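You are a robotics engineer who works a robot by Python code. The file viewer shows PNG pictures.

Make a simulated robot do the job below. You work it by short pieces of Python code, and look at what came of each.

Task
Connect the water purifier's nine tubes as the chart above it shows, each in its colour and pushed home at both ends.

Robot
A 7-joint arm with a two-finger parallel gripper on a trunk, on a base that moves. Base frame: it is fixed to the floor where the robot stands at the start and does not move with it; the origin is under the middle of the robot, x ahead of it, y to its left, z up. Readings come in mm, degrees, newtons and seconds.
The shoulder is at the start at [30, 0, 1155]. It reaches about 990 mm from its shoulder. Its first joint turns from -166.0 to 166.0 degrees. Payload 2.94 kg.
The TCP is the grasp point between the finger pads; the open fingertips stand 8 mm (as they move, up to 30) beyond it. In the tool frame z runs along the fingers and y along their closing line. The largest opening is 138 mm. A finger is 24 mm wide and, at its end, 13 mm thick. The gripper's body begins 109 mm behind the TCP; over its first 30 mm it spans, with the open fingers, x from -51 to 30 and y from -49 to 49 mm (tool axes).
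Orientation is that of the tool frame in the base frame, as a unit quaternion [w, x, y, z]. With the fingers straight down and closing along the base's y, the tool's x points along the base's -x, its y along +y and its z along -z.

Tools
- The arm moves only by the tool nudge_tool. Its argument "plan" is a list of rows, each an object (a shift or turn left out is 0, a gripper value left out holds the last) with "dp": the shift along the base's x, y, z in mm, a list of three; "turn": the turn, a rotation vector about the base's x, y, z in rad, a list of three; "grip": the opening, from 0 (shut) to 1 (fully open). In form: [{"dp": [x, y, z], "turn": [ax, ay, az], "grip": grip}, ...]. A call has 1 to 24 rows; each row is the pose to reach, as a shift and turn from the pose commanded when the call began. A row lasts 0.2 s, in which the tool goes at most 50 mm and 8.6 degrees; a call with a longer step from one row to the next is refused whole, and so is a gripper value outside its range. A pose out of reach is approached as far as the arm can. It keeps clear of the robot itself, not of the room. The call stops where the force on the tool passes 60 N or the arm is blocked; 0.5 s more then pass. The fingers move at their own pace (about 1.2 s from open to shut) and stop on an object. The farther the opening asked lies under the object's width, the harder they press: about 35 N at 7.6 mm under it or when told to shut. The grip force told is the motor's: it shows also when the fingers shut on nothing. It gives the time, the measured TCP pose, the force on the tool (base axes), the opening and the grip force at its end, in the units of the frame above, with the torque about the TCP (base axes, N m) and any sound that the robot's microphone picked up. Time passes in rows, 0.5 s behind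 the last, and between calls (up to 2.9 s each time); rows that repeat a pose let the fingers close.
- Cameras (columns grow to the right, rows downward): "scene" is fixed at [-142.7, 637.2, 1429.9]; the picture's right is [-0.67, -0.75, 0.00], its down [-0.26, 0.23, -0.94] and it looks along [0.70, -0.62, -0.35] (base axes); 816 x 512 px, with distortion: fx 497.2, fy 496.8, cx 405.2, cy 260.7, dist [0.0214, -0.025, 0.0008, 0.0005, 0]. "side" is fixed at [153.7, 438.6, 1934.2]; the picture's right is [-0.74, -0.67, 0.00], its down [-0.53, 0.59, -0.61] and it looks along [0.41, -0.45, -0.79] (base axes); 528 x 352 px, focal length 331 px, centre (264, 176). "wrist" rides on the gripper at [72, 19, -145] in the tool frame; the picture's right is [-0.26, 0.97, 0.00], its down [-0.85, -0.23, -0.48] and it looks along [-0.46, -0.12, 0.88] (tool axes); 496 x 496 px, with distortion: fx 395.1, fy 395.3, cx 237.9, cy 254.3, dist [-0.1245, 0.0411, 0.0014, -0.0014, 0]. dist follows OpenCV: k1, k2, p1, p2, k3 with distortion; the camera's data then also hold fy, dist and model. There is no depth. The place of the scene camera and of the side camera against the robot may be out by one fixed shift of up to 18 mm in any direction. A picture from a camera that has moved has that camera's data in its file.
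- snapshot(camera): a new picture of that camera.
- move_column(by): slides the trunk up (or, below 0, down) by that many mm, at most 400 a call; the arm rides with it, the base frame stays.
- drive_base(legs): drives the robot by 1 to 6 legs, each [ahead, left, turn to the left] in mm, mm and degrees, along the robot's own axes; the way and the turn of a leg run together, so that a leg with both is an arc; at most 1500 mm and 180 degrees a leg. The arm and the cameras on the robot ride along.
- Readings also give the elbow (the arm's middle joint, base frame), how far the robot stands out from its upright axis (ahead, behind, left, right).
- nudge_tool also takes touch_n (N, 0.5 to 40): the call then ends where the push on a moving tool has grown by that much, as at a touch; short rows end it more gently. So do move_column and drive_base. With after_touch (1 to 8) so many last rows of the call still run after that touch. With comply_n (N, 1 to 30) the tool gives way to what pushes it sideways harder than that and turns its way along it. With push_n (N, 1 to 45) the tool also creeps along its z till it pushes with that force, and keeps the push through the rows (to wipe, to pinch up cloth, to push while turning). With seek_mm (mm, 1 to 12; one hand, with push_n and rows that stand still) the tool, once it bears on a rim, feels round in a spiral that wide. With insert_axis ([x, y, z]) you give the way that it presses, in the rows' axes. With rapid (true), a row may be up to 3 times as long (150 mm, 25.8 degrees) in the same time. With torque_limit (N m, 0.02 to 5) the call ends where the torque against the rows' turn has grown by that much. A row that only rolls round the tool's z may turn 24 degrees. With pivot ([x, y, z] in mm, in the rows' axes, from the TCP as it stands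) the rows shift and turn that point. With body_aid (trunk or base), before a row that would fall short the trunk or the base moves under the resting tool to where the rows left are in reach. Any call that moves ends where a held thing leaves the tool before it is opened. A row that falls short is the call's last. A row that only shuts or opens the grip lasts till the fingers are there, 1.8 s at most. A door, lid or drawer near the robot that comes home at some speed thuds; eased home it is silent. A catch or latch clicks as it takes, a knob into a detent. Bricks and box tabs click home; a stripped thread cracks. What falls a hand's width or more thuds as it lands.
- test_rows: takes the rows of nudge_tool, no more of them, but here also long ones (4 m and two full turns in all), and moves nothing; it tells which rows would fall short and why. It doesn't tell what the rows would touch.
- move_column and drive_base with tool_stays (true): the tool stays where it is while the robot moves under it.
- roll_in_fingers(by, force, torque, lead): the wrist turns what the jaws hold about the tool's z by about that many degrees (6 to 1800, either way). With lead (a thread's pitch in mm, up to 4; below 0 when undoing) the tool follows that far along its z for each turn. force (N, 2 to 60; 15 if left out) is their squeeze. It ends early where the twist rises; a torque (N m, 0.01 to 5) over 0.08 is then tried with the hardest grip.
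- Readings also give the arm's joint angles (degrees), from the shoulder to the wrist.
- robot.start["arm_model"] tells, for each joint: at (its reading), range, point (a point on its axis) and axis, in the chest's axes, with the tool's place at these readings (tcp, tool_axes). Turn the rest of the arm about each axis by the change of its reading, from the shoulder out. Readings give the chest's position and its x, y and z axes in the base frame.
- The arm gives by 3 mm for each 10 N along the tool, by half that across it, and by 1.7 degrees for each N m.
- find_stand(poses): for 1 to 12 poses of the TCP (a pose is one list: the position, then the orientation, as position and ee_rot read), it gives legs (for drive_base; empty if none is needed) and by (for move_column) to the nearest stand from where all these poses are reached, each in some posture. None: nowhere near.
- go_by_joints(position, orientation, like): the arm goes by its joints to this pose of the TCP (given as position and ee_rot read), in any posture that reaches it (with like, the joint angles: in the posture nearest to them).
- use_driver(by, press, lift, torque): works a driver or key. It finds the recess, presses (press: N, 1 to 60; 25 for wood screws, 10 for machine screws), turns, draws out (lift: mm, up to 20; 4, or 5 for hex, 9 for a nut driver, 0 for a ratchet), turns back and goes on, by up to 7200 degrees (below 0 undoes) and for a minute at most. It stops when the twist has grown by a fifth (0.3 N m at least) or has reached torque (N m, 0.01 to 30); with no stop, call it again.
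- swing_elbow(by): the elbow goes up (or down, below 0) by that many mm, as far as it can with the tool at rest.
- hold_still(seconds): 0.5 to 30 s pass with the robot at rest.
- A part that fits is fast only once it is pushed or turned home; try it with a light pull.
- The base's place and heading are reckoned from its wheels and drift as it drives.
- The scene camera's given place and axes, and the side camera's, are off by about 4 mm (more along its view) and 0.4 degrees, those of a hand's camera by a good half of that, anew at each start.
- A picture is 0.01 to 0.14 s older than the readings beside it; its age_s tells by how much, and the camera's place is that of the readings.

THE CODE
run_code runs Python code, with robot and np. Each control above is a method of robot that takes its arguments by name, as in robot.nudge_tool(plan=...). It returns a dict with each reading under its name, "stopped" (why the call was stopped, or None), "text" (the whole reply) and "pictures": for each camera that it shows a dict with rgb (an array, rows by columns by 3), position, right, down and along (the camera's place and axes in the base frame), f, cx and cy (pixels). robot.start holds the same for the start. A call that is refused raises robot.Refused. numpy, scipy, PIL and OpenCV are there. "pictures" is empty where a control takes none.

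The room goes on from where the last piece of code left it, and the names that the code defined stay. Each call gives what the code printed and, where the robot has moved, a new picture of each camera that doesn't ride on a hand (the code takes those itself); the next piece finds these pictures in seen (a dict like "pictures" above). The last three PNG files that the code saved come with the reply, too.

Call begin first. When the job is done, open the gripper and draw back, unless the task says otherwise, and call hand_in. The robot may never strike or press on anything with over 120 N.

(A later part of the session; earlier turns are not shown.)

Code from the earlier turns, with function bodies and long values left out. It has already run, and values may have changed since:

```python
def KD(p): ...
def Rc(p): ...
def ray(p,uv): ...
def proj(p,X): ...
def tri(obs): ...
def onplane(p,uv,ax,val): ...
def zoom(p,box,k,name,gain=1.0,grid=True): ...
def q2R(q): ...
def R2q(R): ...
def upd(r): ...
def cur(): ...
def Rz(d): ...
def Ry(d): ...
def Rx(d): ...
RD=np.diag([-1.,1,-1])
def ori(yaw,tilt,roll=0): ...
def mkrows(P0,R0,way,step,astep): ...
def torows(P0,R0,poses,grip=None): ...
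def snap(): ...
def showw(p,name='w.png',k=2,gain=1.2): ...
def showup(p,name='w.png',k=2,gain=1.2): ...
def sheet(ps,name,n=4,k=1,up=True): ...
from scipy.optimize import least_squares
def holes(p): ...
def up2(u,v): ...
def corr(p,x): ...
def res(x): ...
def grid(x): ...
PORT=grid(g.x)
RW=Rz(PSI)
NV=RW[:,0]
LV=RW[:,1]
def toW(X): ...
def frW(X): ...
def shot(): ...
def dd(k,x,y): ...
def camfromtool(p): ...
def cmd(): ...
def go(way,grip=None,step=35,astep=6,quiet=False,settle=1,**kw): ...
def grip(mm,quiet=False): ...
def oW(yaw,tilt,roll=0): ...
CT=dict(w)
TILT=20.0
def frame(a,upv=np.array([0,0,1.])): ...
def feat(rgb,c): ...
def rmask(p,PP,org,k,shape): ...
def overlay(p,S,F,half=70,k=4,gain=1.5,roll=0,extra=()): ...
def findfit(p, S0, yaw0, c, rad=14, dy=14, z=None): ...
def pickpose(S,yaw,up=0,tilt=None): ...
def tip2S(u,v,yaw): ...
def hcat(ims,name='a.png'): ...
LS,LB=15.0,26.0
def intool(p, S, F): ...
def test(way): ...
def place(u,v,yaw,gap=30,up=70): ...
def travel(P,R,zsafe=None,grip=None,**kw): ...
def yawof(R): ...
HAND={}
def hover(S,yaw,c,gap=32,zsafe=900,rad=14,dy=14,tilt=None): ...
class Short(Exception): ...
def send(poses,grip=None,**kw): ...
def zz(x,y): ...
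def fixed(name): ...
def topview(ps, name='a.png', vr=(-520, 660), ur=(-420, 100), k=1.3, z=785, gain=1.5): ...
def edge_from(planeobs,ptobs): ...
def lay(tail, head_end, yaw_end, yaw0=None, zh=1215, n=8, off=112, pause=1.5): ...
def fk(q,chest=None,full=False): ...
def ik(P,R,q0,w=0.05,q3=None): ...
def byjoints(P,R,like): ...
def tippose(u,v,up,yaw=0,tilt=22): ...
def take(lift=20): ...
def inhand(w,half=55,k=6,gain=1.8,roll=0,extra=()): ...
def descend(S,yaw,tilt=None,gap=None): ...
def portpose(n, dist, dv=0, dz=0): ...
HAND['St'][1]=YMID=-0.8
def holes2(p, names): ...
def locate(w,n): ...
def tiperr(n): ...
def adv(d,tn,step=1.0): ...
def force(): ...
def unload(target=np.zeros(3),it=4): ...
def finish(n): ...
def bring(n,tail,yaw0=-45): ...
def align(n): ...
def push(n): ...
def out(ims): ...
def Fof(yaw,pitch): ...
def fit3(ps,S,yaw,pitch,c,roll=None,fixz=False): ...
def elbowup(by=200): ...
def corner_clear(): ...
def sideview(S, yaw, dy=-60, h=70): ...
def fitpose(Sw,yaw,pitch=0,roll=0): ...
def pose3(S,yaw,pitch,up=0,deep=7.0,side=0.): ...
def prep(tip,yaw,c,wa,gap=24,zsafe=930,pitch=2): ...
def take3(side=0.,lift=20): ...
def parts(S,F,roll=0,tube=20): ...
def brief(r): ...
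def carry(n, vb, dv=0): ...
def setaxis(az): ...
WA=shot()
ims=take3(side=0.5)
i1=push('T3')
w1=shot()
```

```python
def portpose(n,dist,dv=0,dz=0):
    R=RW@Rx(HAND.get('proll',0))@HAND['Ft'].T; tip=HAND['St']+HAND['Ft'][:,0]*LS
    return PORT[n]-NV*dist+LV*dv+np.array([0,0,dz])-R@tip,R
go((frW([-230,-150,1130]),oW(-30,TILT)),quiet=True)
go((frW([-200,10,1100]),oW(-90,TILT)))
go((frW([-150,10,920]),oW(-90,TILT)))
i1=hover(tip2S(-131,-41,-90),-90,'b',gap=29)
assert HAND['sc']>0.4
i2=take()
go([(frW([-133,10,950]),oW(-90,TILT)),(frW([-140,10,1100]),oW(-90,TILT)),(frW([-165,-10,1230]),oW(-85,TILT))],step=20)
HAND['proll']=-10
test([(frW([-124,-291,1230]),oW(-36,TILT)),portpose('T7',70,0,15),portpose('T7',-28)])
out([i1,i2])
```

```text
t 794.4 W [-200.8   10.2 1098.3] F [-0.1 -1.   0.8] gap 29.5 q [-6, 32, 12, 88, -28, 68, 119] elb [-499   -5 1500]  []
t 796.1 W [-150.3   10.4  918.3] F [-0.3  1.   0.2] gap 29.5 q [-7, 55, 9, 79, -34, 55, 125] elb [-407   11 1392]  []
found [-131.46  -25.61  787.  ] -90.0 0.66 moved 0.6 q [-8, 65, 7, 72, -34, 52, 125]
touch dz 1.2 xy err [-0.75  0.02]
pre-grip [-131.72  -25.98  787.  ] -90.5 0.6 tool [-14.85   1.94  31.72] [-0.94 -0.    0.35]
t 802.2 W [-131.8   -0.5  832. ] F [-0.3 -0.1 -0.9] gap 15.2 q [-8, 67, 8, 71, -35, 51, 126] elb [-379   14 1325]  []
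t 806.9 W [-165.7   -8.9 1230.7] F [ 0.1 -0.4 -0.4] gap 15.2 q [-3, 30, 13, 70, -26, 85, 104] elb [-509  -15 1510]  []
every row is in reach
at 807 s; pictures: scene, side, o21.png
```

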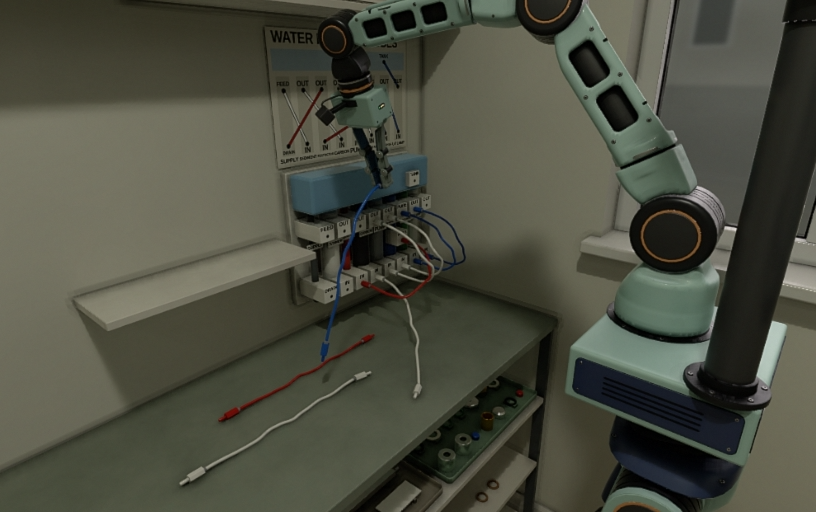

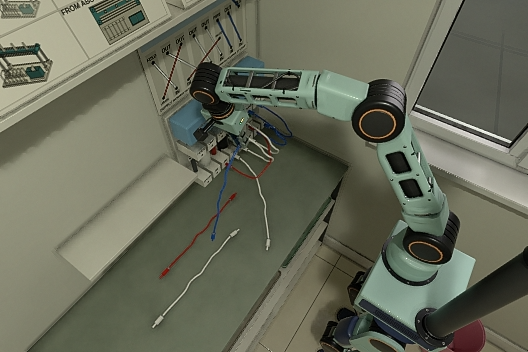

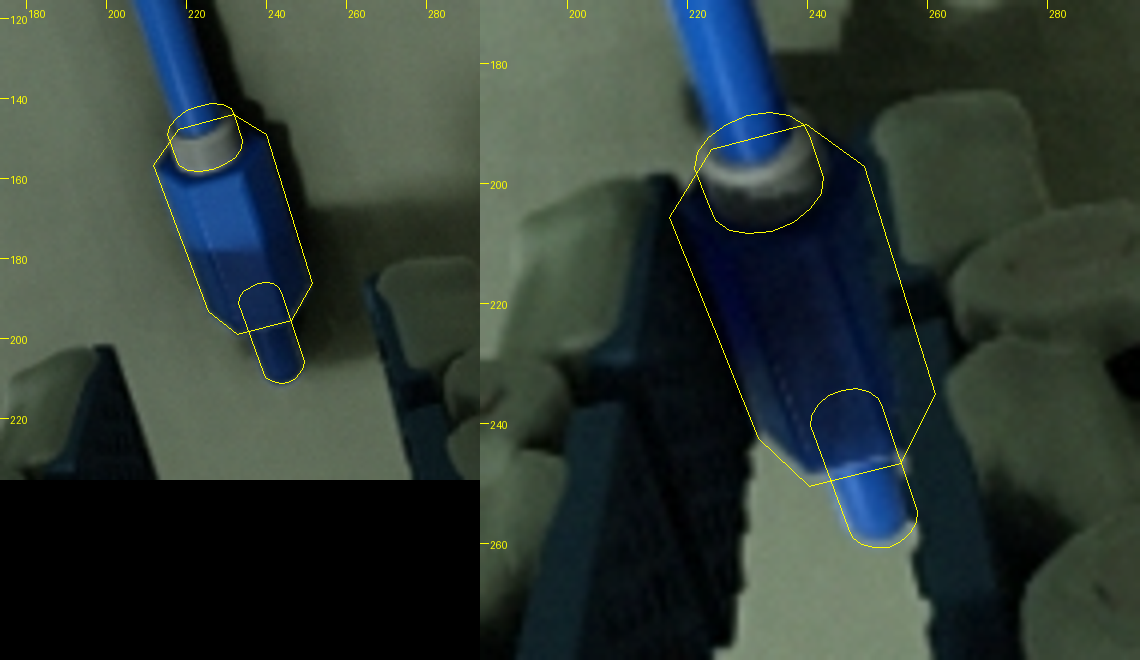

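```python
go((frW([-175,-120,1230]),oW(-55,TILT)),step=20)
he=toW(portpose('T7',70,0,15)[0])
lay((-232,-225),he,0,yaw0=-35,zh=1200)
go([portpose('T7',55,0,10),portpose('T7',22)],step=10)
i1=align('T7')
out([i1,zoom(fixed('scene'),(350,150,550,390),3,None,1.5),zoom(fixed('side'),(220,60,340,230),4,None,1.3)])
```

```text
t 811.8 W [-175.6 -120.  1229.7] F [ 0.3  0.6 -0.6] gap 15.2 q [14, 19, 18, 87, -25, 65, 65] elb [-570  -64 1544]  []
t 819.2 W [-109.3 -374.4 1104. ] F [ 0.2 -0.5  0.8] gap 15.2 q [49, 47, 31, 65, -15, 53, -23] elb [-518 -241 1436]  []
t 820.8 W [ -62.3 -373.1 1087.3] F [0.7 0.2 0. ] gap 15.2 q [39, 50, 23, 61, -23, 48, -17] elb [-482 -213 1421]  []
NO HOLES
tip rel. port [-21.53  -0.48   0.4 ] axis [ 1. -0.  0.]
NO HOLES
tip rel. port [-7.51  1.07 -1.84] axis [ 1. -0. -0.]
at 822 s; pictures: scene, side, o22.png
```

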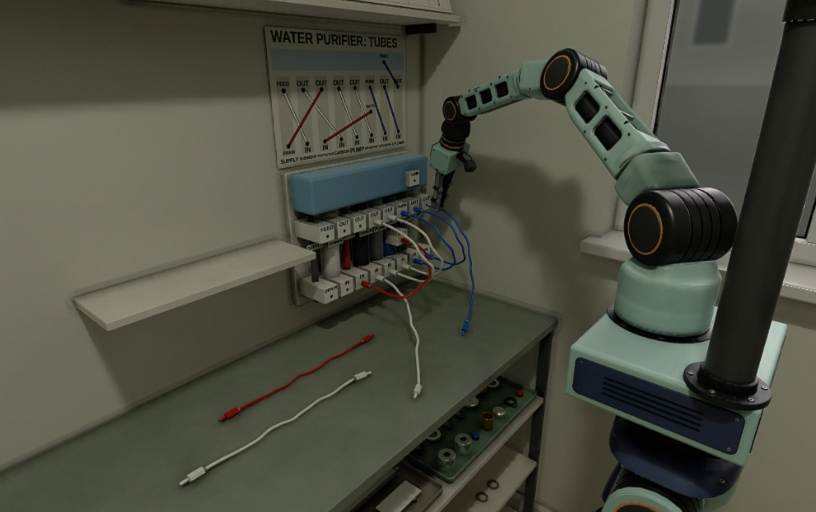

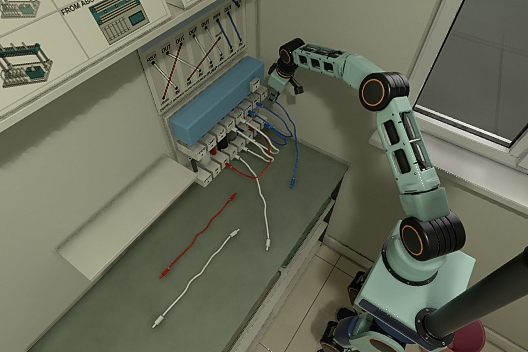

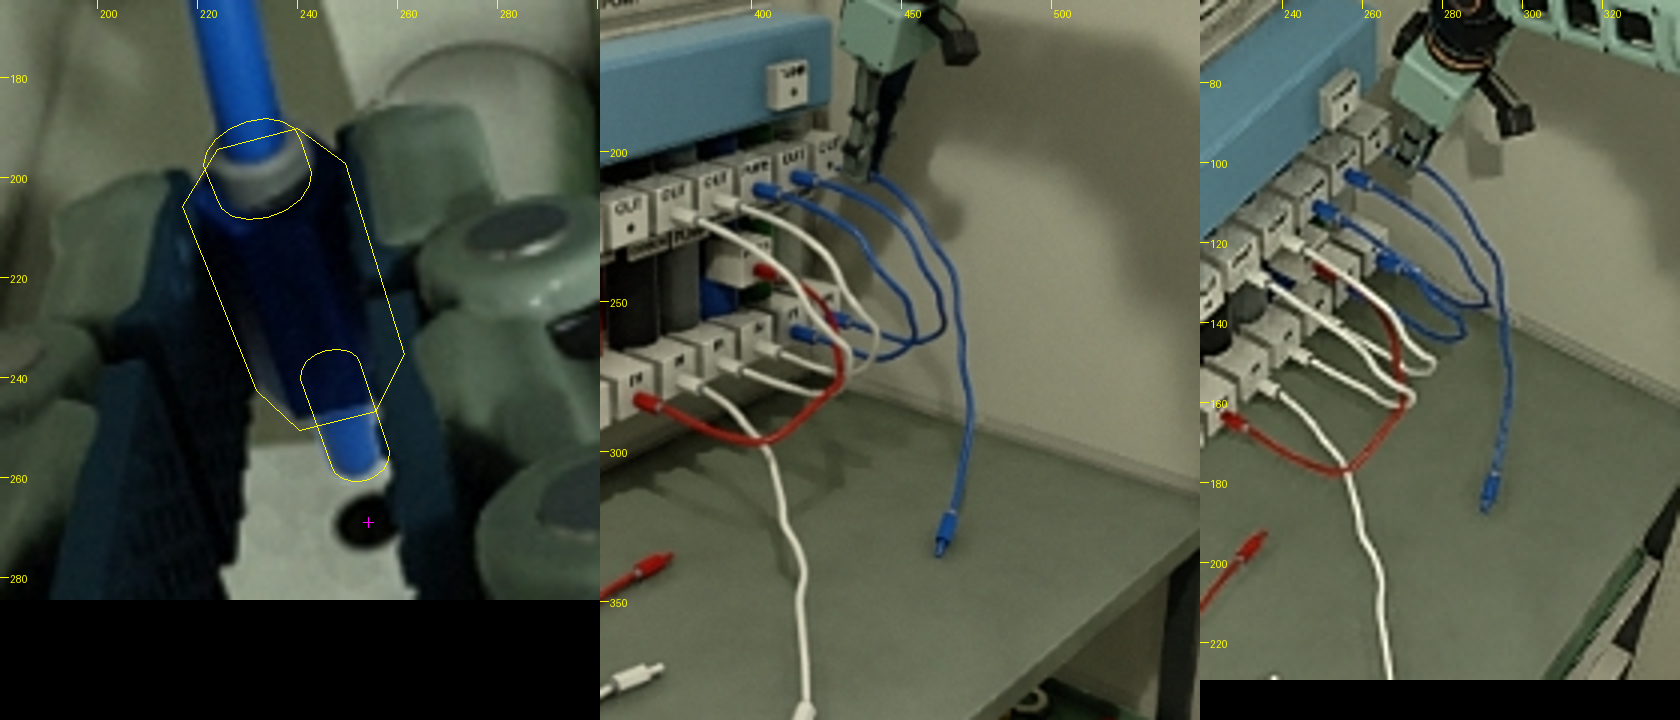

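```python
go((cmd()[0]+RW@np.array([0,-0.5,2.2]),cmd()[1]),quiet=True,settle=2)
e,i0=tiperr('T7')
HAND['e']=e+[0,-0.3,-0.4]
i1=push('T7')
HAND['proll']=0
out([i0,i1,zoom(fixed('scene'),(350,150,550,390),3,None,1.5)])
```

```text
NO HOLES
tip rel. port [-6.86  0.8   2.93] axis [ 1.  0. -0.]
-4.8:1,1,-1 -2.5:0,-0,-0 0.3:-0,-0,0 2.3:-0,0,-0 5.4:-1,2,0 3.2:-4,2,0 7.6:-3,0,1 8.6:-3,1,-0 10.0:-6,1,0 10.0:-8,2,1 10.2:-11,3,1 12.3:-13,3,1 14.3:-10,3,0*snap 14.3:-12,2,2 14.5:-14,2,1
unloaded [-0.75 -0.62 -0.02] pull [ 5.9  -0.06 -0.99] moved -0.2
F [-1.46  1.33 -0.17]
t 846.7 W [ -84.8 -363.6 1143.2] F [ 0.2 -0.1 -0.5] gap 29.9 q [41, 43, 26, 65, -22, 52, -17] elb [-507 -203 1456]  []
NO HOLES
at 847 s; pictures: scene, side, o23.png
```

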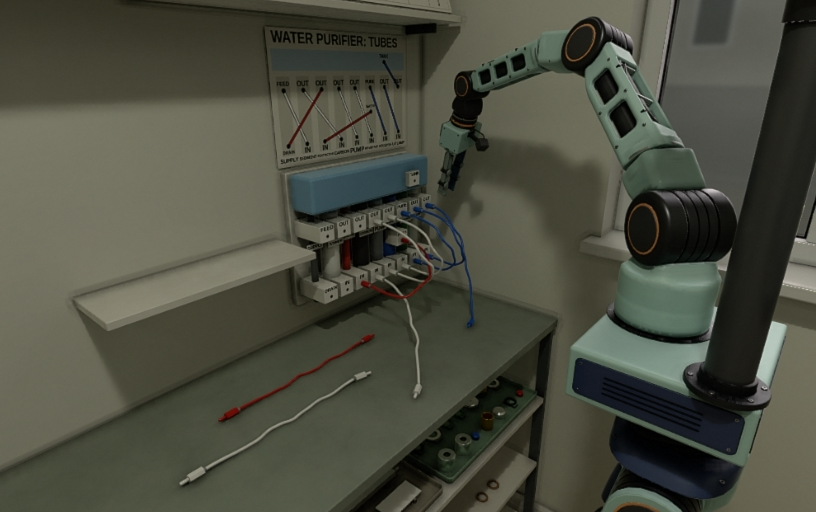

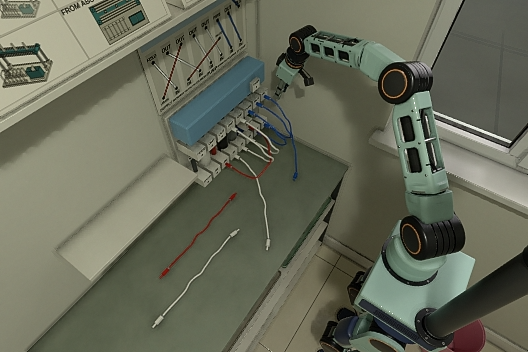

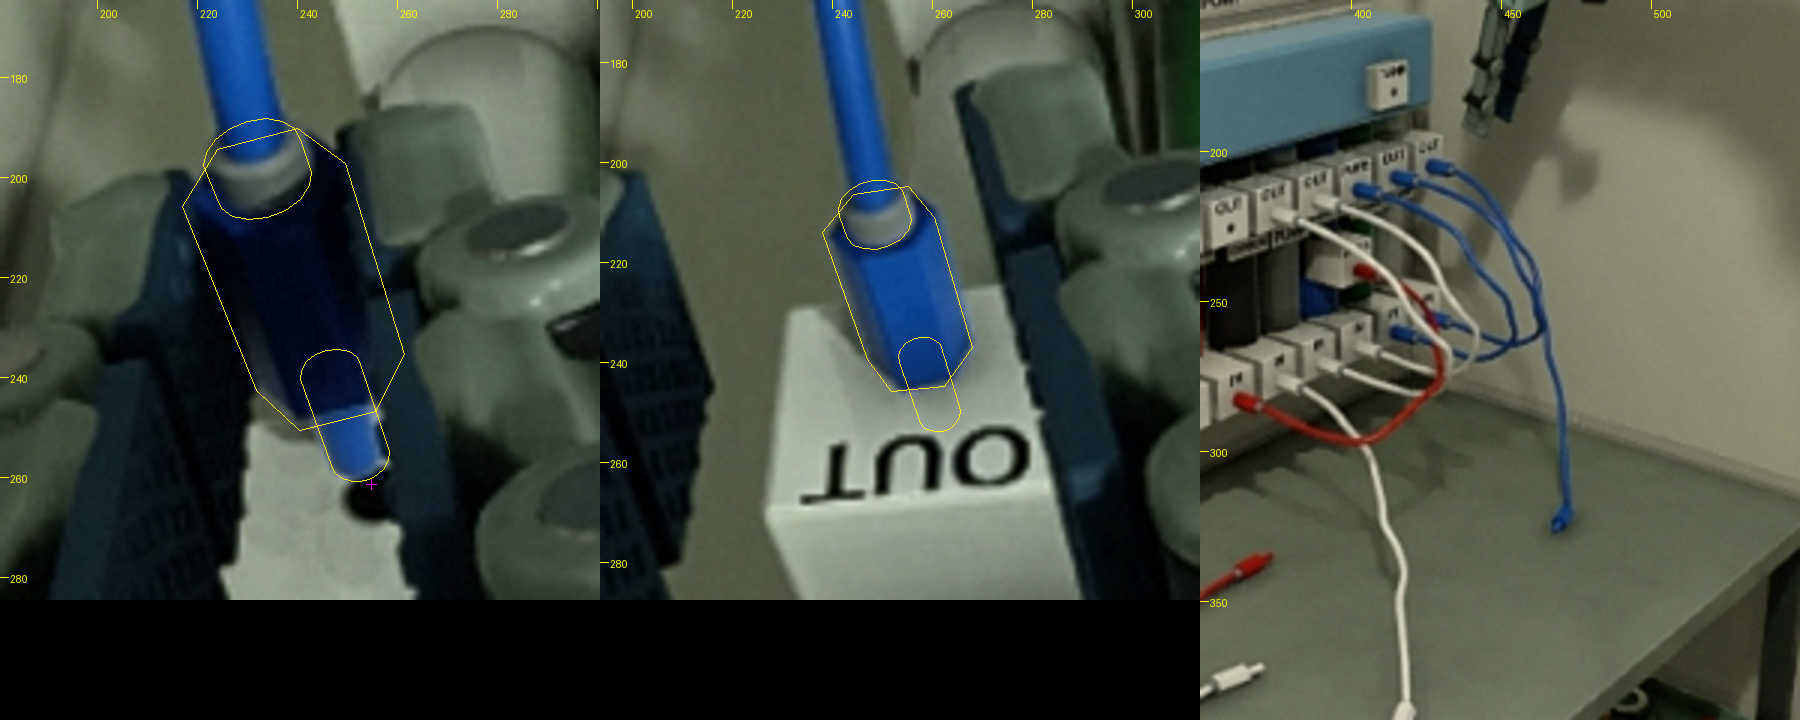

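```python
sc=fixed('scene'); sd=fixed('side'); X,e=tri([(sc,(468.5,326.5)),(sd,(295,180))]); print(toW(X),e)
go([(frW([-300,-330,1140]),oW(0,TILT)),(frW([-300,-270,900]),oW(20,8))],quiet=True,settle=2); w1=shot()
go([(frW([-290,-190,890]),oW(-30,8))],quiet=True,settle=2); w2=shot()
out([zoom(w1,(0,0,496,496),2,None,1.5).crop((0,0,970,992)),zoom(w2,(0,0,496,496),2,None,1.5).crop((0,0,970,992))])
```

```text
[-233.81 -270.85  792.64] [2.2, 2.2]
at 853 s; pictures: scene, side, o24.png
```

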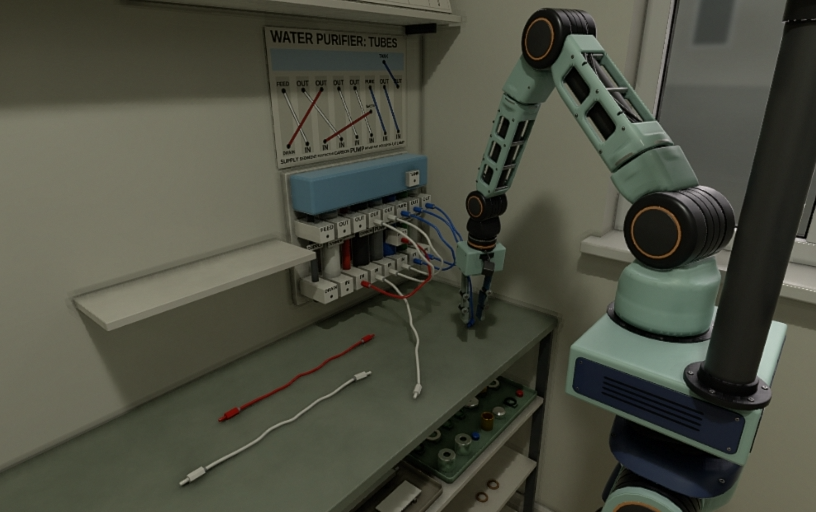

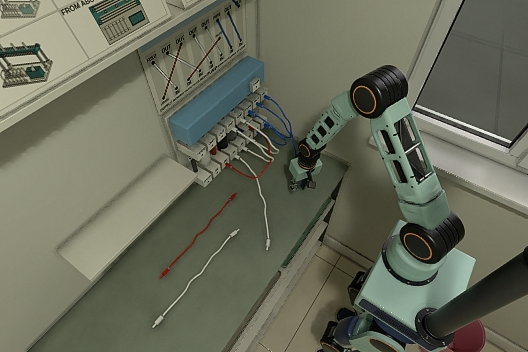

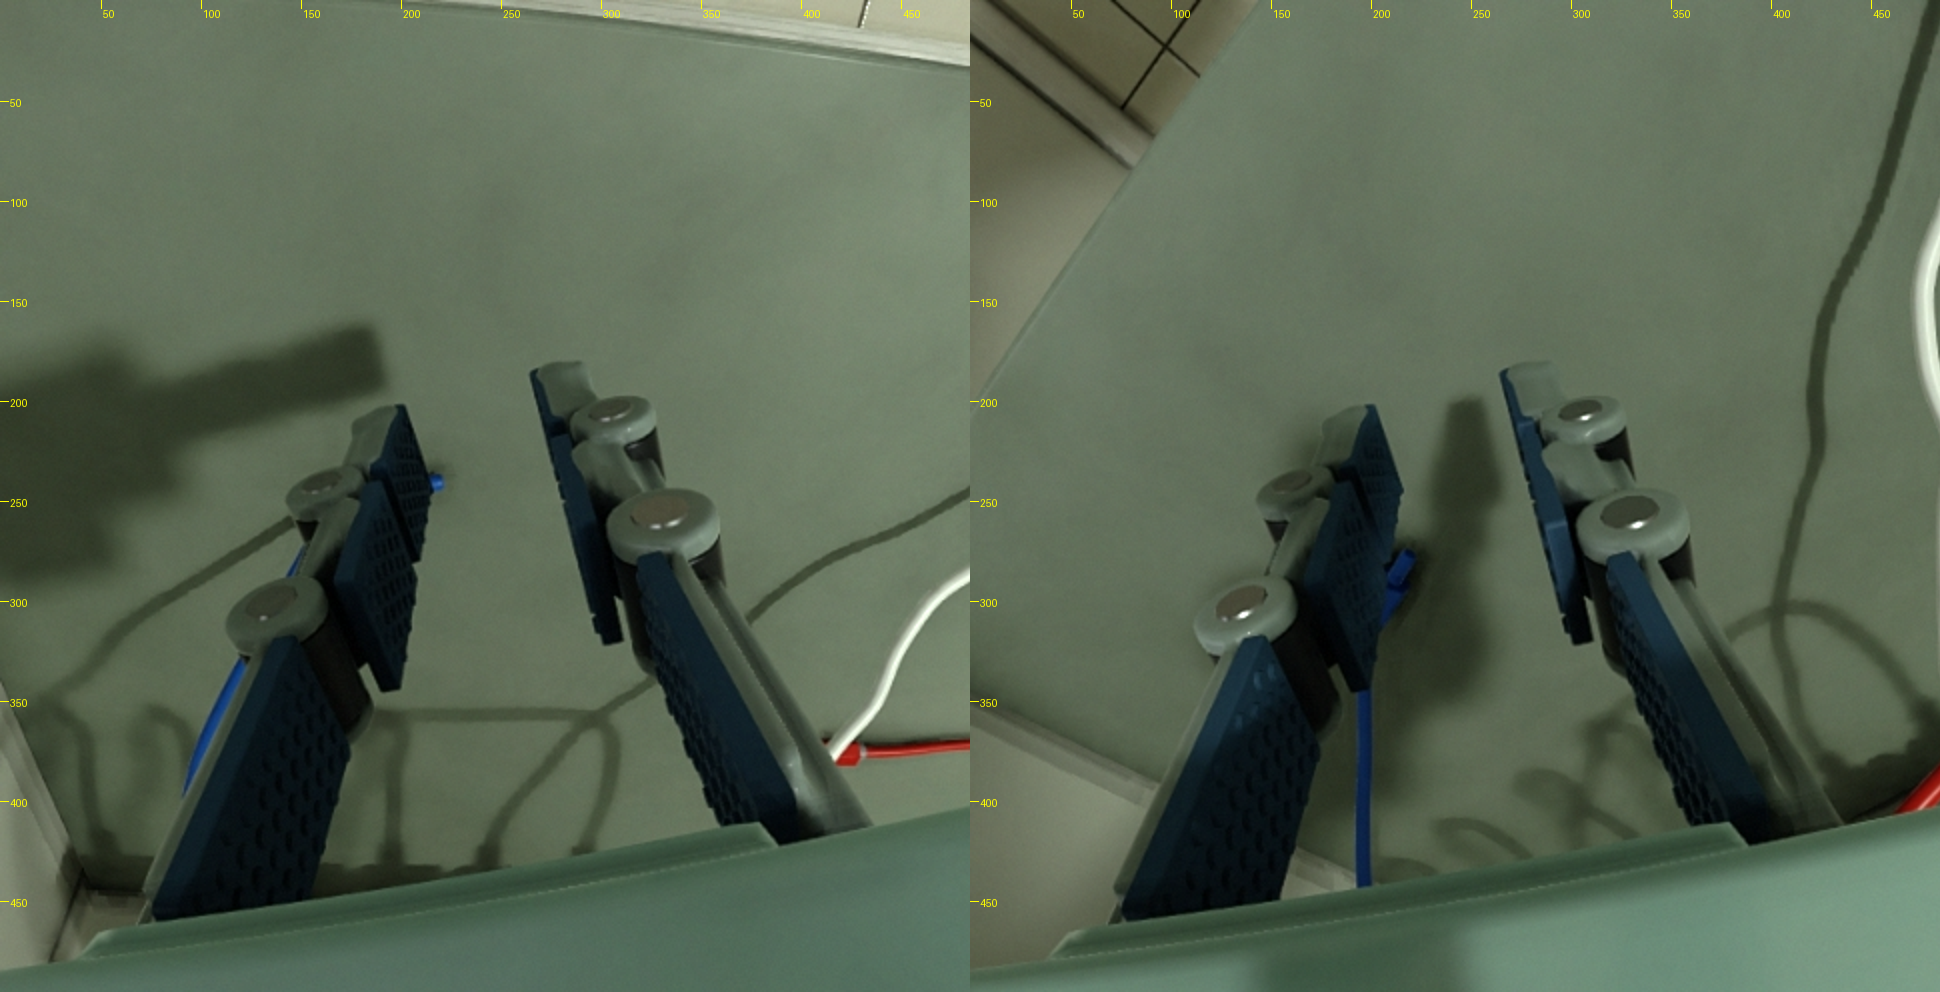

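```python
print(toW(tri([(w1,(220,240.5)),(w2,(219,274))])[0]))
go([(frW([-275,-235,880]),oW(-30,0))],grip=90/138,quiet=True,settle=2); w2=shot()
go([(frW([-275,-290,880]),oW(35,0))],quiet=True,settle=2); w1=shot()
out([zoom(w1,(100,100,400,400),3,None,1.6),zoom(w2,(100,100,400,400),3,None,1.6)])
```

```text
[-225.4  -275.02  784.28]
at 857 s; pictures: scene, side, o25.png
```

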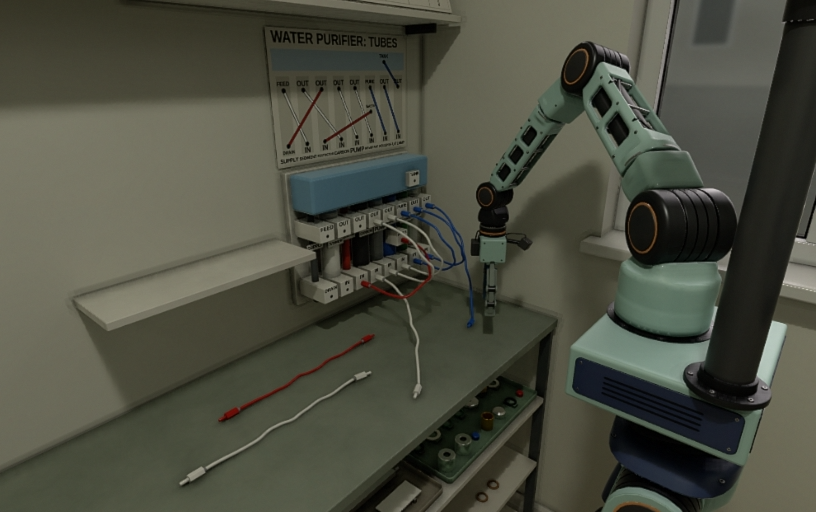

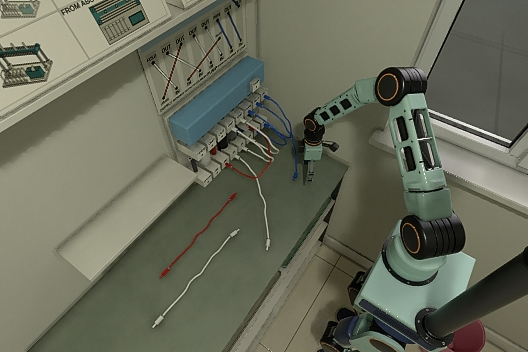

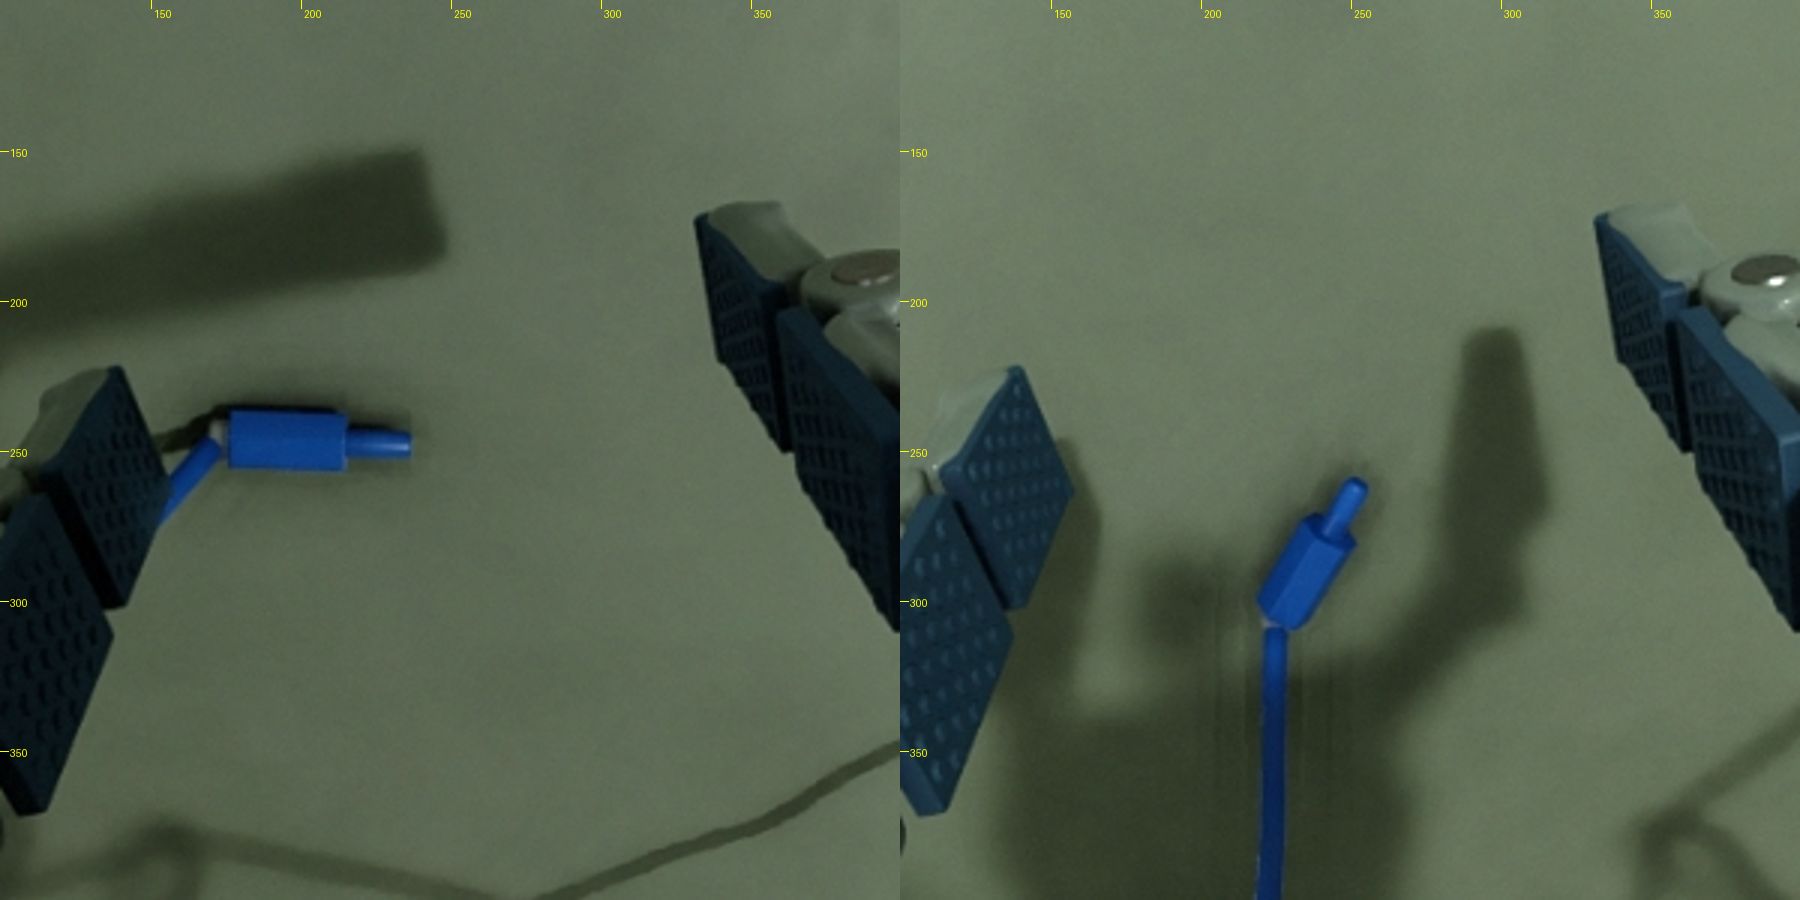

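```python
def sym(ul,ur):
    f=least_squares(lambda x:np.r_[proj(CT,[x[0],YMID-x[1],x[2]])[0]-ul,proj(CT,[x[0],YMID+x[1],x[2]])[0]-ur],[12,15,0]); return f.x,f.fun
print('tip corner',sym((216,199),(249,189))); print('knuckle1',sym((178,237),(286,210))); print('knuckle2',sym((158,297),(303,263)))
tipX,e1=tri([(w1,(236,247.5)),(w2,(252,261.5))]); colX,e2=tri([(w1,(172,245.5)),(w2,(224,307))]); print(toW(tipX),e1,toW(colX),e2)
a=(tipX-colX)@RW; a/=np.linalg.norm(a); yw=np.degrees(np.arctan2(a[1],a[0]))
xk=fit3([w1,w2],tipX-RW@a*LS,yw,0,'b')
sc=fixed('scene'); sd=fixed('side')
# course of the tube: wrist ray plane crossed with side camera rays
def cross(pa,pts_a,pb,uv):
    best=None
    for i in range(len(pts_a)-1):
        for t in np.linspace(0,1,20):
            X,e=tri([(pa,np.array(pts_a[i])*(1-t)+np.array(pts_a[i+1])*t),(pb,uv)])
            if best is None or e[0]<best[0]: best=(e[0],X)
    return toW(best[1]).round(0),best[0]
out([zoom(sc,(400,190,500,340),6,None,1.6),zoom(sd,(250,80,330,200),7,None,1.4),zoom(w2,(0,0,496,496),1,None,1.5)])
for tl,ro in [(8,-20),(8,-30),(10,-25),(5,-35),(12,-20)]:
    R=RW@Rx(ro)@Ry(-tl)@RD; P=PORT['K']+NV*(-17+11)-R[:,2]*27
    print(tl,ro,end=' '); test([(frW([-200,-300,1170]),oW(0,TILT)),(P,R)])
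```

```text
tip corner (array([11.23,  8.09, 28.37]), array([-0.16, -0.62,  0.16,  0.62]))
knuckle1 (array([11.7 , 21.79, -6.58]), array([ 0.06,  0.22, -0.05, -0.22]))
knuckle2 (array([ 12.09,  22.27, -48.31]), array([ 0.02,  0.09, -0.02, -0.08]))
[-226.39 -275.18  786.8 ] [0.2, 0.2] [-213.65 -316.95  787.55] [0.1, 0.1]
fit3 [-221.68 -289.    785.9 ] [107.3   0.1  -6.7] -18.4
8 -20 would fall short: row 2 (row 2: the arm is stretched; short by 12.0 mm and 1.0 degrees; no clear posture reaches the last pose from here; it does with the base 100.0 mm ahead and 0.0 to the left; it does with the tool turned by [2.0, -14.0, 5.0] degrees about the base axes; with body_aid the robot looks for a place from which the rows are in reach)
8 -30 every row is in reach
10 -25 every row is in reach
5 -35 would fall short: row 2 (row 2: the arm is stretched; short by 4.0 mm and 1.0 degrees; no clear posture reaches the last pose from here; it does with the base 100.0 mm ahead and 0.0 to the left; it does with the tool turned by [2.0, -12.0, 9.0] degrees about the base axes; with body_aid the robot looks for a place from which the rows are in reach)
12 -20 every row is in reach
at 857 s; pictures: scene, side, o26.png
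```

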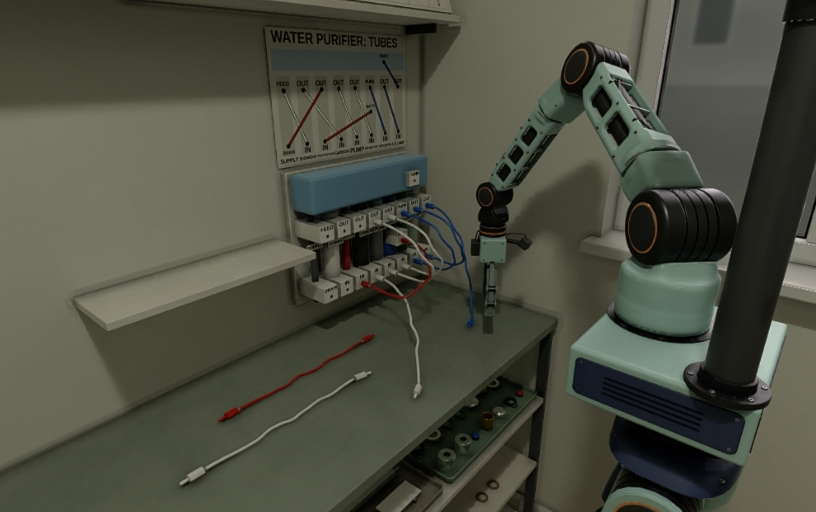

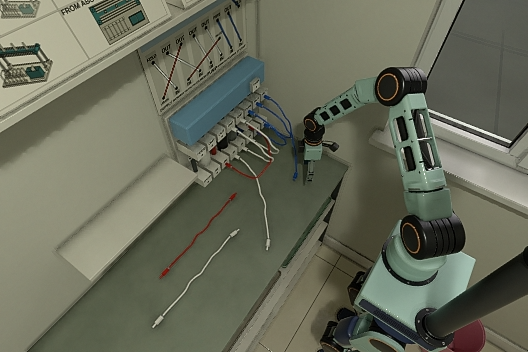

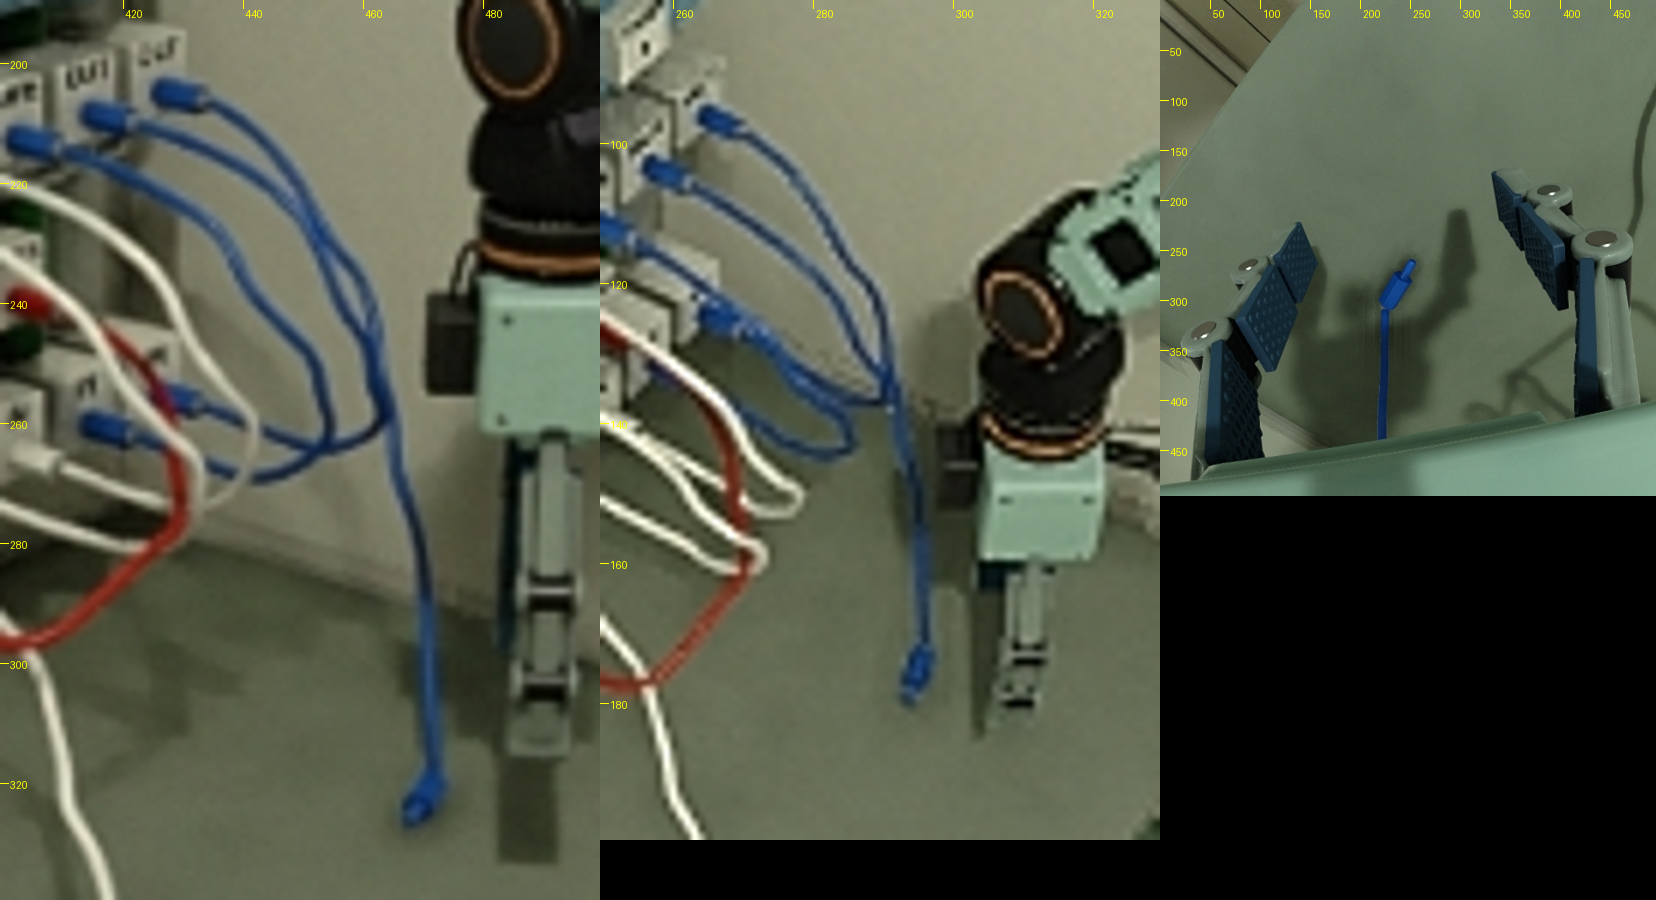

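```python
poly=[(471,318),(470.5,300),(470,282),(465.5,268),(462,245),(458,233),(451,224),(444,212),(434,206)]
TP=[]
for uv in [(295.5,170),(295.3,160),(294.5,150),(292.5,142),(291,135),(289,124),(285,116),(280,108)]:
    X,e=cross(sc,poly,sd,uv); TP.append(X); print(X,e)
print([proj(w2,frW(X))[0].round(0) for X in TP[:4]])
for yw,tl in [(107,20),(107,12),(107,8),(95,12),(95,16)]:
    P,R=pickpose(xk[:3],yw,1.5,tl); print(yw,tl,[((frW(X)-P)@R).round(0).tolist() for X in TP])
```

```text
[-224. -290.  835.] 0.0
[-208. -309.  871.] 0.1
[-171. -364.  858.] 0.0
[ -73. -528.  702.] 0.0
[-143. -372.  927.] 0.0
[-125. -380.  973.] 0.1
[-106. -377. 1010.] 0.2
[ -76. -383. 1032.] 0.0
[array([239., 318.]), array([235., 391.]), array([218., 443.]), array([193., 426.])]
107 20 [[-31.0, 3.0, -13.0], [-22.0, -7.0, -55.0], [42.0, -27.0, -65.0], [270.0, -72.0, 19.0], [34.0, -51.0, -135.0], [30.0, -66.0, -182.0], [20.0, -85.0, -218.0], [26.0, -112.0, -244.0]]
107 12 [[-25.0, 3.0, -19.0], [-10.0, -7.0, -59.0], [54.0, -27.0, -59.0], [268.0, -72.0, 55.0], [55.0, -51.0, -130.0], [58.0, -66.0, -178.0], [53.0, -85.0, -215.0], [63.0, -112.0, -239.0]]
107 8 [[-22.0, 3.0, -21.0], [-5.0, -7.0, -60.0], [60.0, -27.0, -56.0], [265.0, -72.0, 72.0], [66.0, -51.0, -127.0], [73.0, -66.0, -174.0], [70.0, -85.0, -211.0], [81.0, -112.0, -235.0]]
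95 12 [[-25.0, 2.0, -19.0], [-12.0, -12.0, -58.0], [47.0, -44.0, -58.0], [248.0, -127.0, 59.0], [43.0, -71.0, -127.0], [43.0, -88.0, -174.0], [34.0, -108.0, -210.0], [37.0, -137.0, -234.0]]
95 16 [[-28.0, 2.0, -16.0], [-18.0, -12.0, -57.0], [41.0, -44.0, -60.0], [249.0, -127.0, 42.0], [32.0, -71.0, -129.0], [29.0, -88.0, -176.0], [17.0, -108.0, -211.0], [19.0, -137.0, -235.0]]
at 857 s; pictures: none, as the robot has not moved
```

```python
TILT=14.0; WA=w1
go([(frW([-290,-280,885]),oW(70,10)),(frW([-280,-290,880]),oW(105,14))],grip=28/138,settle=1)
go(pose3(xk[:3],106,0,35),step=15,settle=2)
wb=shot(); x=fit3([w1,w2,wb],xk[:3],xk[3],0,'b',0); HAND.update(x=x,c='b',wa=w1)
out([overlay(wb,x[:3],Fof(x[3],x[4]),60,4,1.7,x[5]),zoom(wb,(0,0,496,496),1,None,1.5),zoom(fixed('scene'),(400,170,530,350),4,None,1.6)])
```

```text
t 859.5 W [-280.  -289.4  880.7] F [ 0.3  0.5 -0.2] gap 28.2 q [63, 64, 43, 88, -36, 54, -115] elb [-545 -326 1355]  []
t 861.2 W [-214.2 -319.3  844.4] F [ 0.3 -0.5 -0.3] gap 28.2 q [54, 75, 42, 64, -36, 63, -121] elb [-494 -310 1279]  []
fit3 [-221.13 -288.85  785.06] [108.1  -2.4 -10.4] -22.8
at 861 s; pictures: scene, side, o27.png
```

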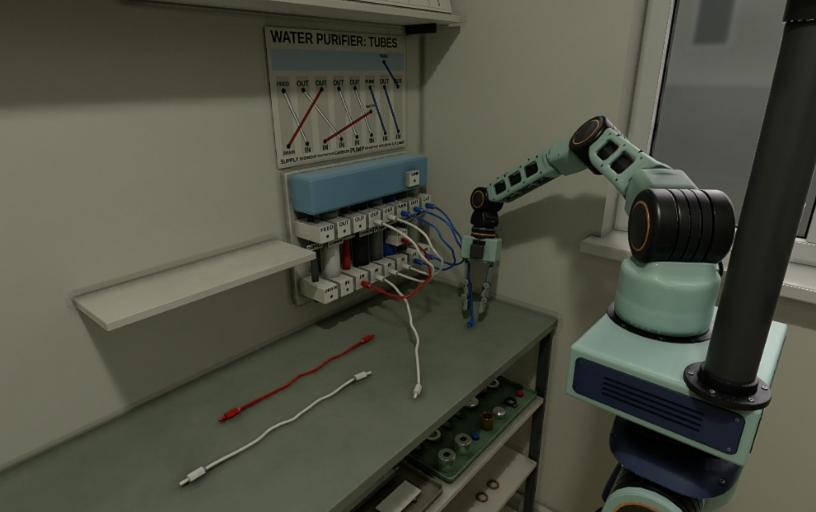

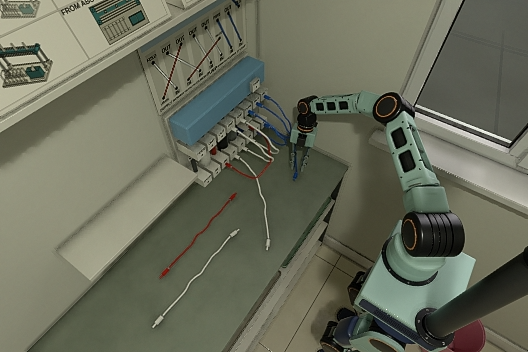

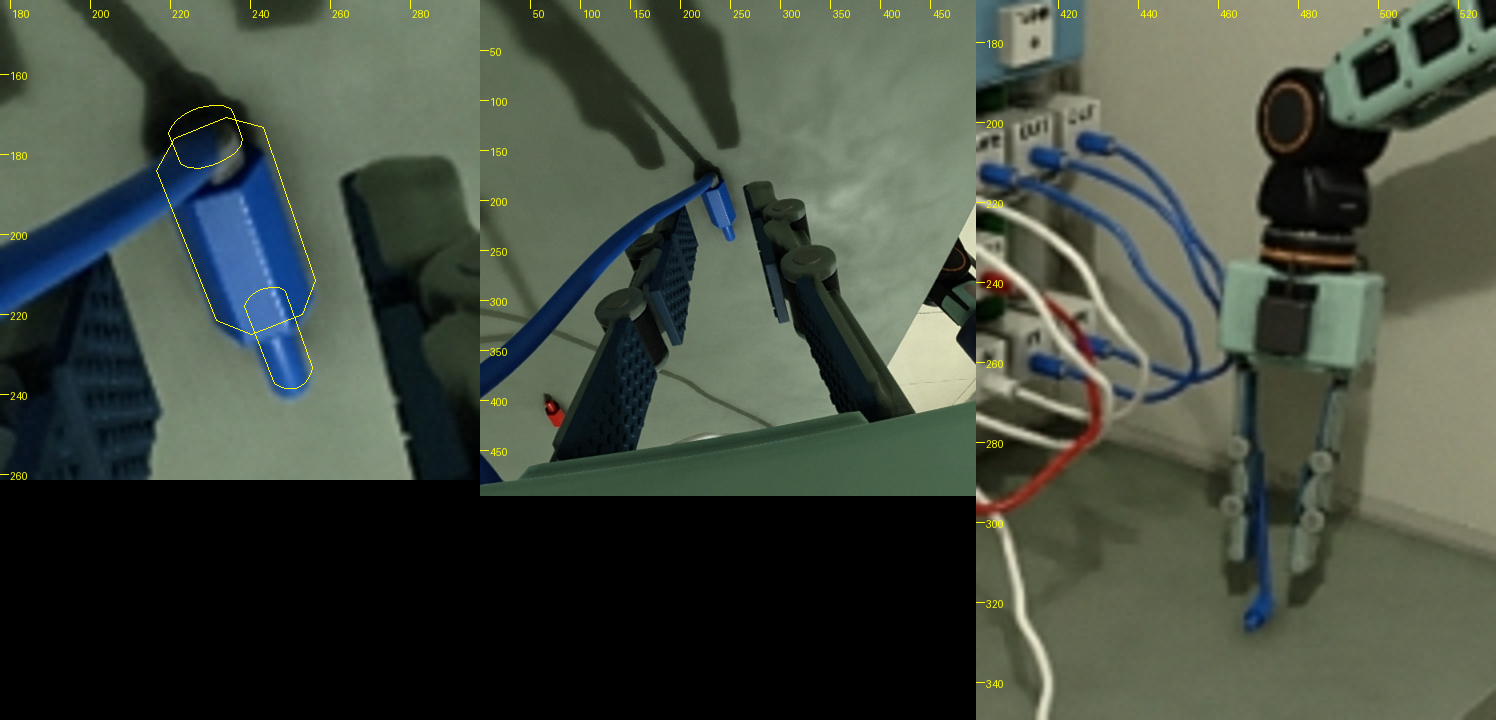

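```python
Sk=frW([-221.9,-289.3,787]); BACK=16.5
HAND.update(S=Sk,yaw=107.3,c='b',tilt=14.0)
i1=take(lift=15); print(corner_clear()); BACK=15.5
w=HAND['w0']
out([overlay(w,Sk,Fof(107.3,0),55,5,1.8),i1])
```

```text
touch dz 2.7 xy err [0.95 2.36]
pre-grip [-221.5 -287.7  787. ] 107.8 0.41 tool [-16.63  -0.2   28.53] [-0.97  0.01  0.24]
t 866.5 W [-214.9 -310.4  826.2] F [-0.5 -0.4 -0.5] gap 15.2 q [53, 76, 41, 65, -37, 61, -121] elb [-487 -311 1272]  []
4.863245446392594
at 867 s; pictures: scene, side, o28.png
```

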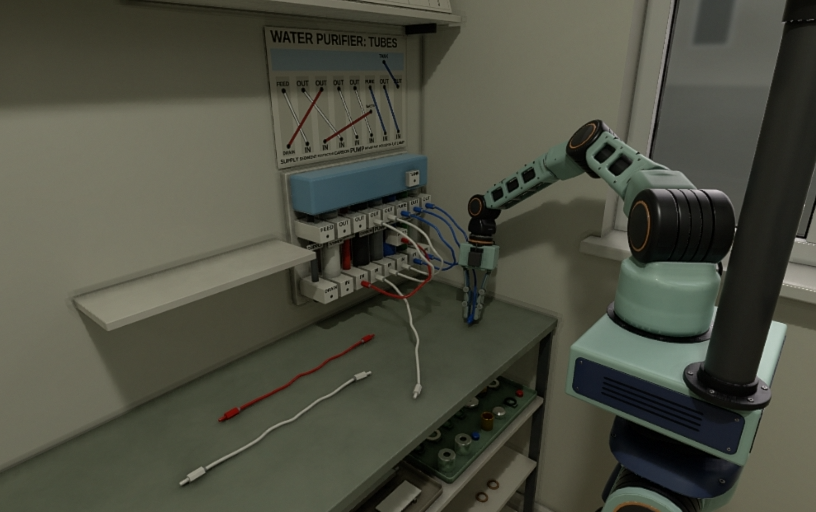

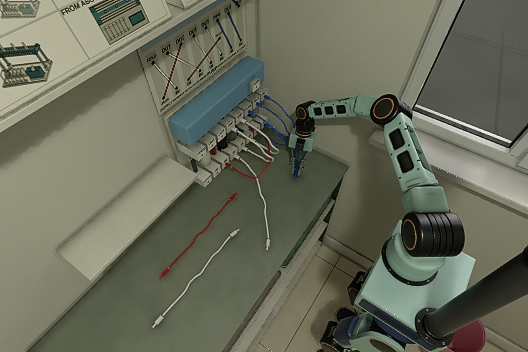

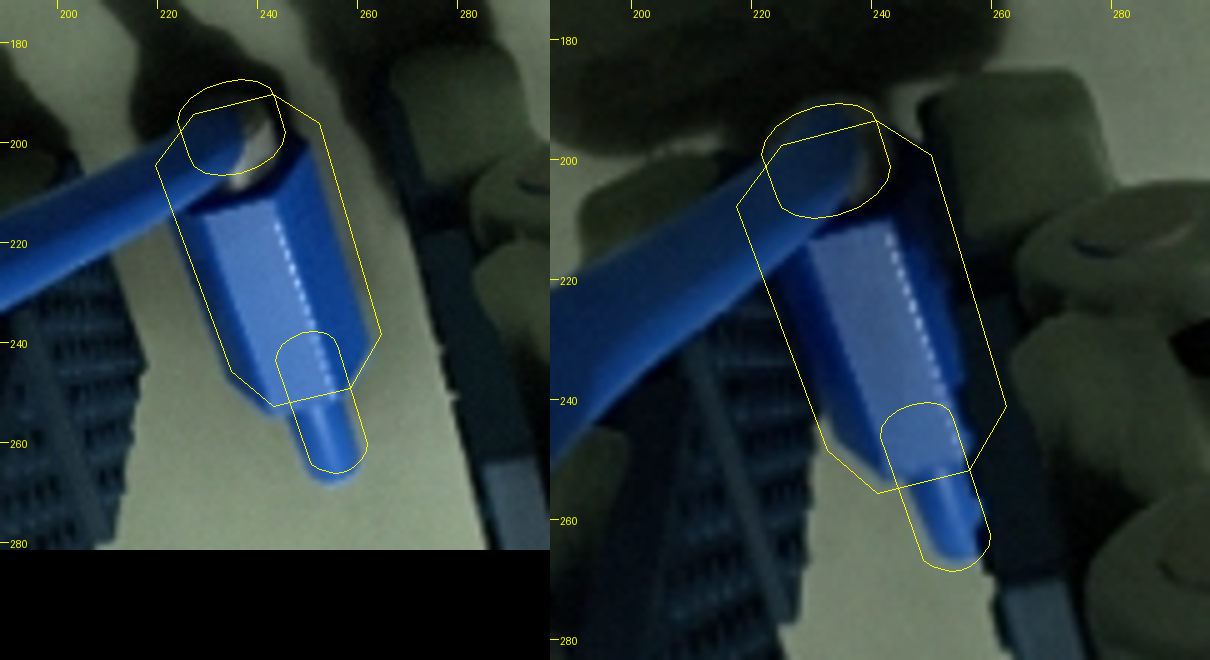

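```python
HAND['proll']=-20
way=[fitpose((-245,-285,880),107),fitpose((-275,-285,1000),100),fitpose((-245,-285,1120),70,0,-5),fitpose((-150,-305,1160),35,0,-15),portpose('K',45,0,8),portpose('K',22)]
t=test(way+[portpose('K',-27)])
assert 'every row' in t
go(way[:2],step=15,astep=4); go(way[2:4],step=15,astep=4); go(way[4:],step=15,astep=4)
i1=align('K')
out([i1,zoom(fixed('scene'),(350,110,550,350),3,None,1.5),zoom(HAND['wc'],(0,0,496,496),1,None,1.5)])
```

```text
every row is in reach
t 870.2 W [-272.9 -309.6 1021.7] F [ 0.   0.8 -0.7] gap 15.2 q [65, 51, 48, 83, -27, 68, -115] elb [-576 -298 1420]  []
t 874.4 W [-173.2 -314.  1182.8] F [-0.9  1.1  0.6] gap 15.2 q [56, 29, 38, 85, -16, 51, -54] elb [-590 -191 1516]  []
t 877.2 W [ -60.  -315.5 1164.4] F [0.7 0.7 0. ] gap 15.2 q [26, 44, 18, 58, -31, 61, -7] elb [-467 -149 1450]  []
NO HOLES
tip rel. port [-22.02  -0.87  -1.02] axis [ 1. -0.  0.]
NO HOLES
tip rel. port [-8.08 -0.31 -0.42] axis [ 1. -0.  0.]
at 879 s; pictures: scene, side, o29.png
```

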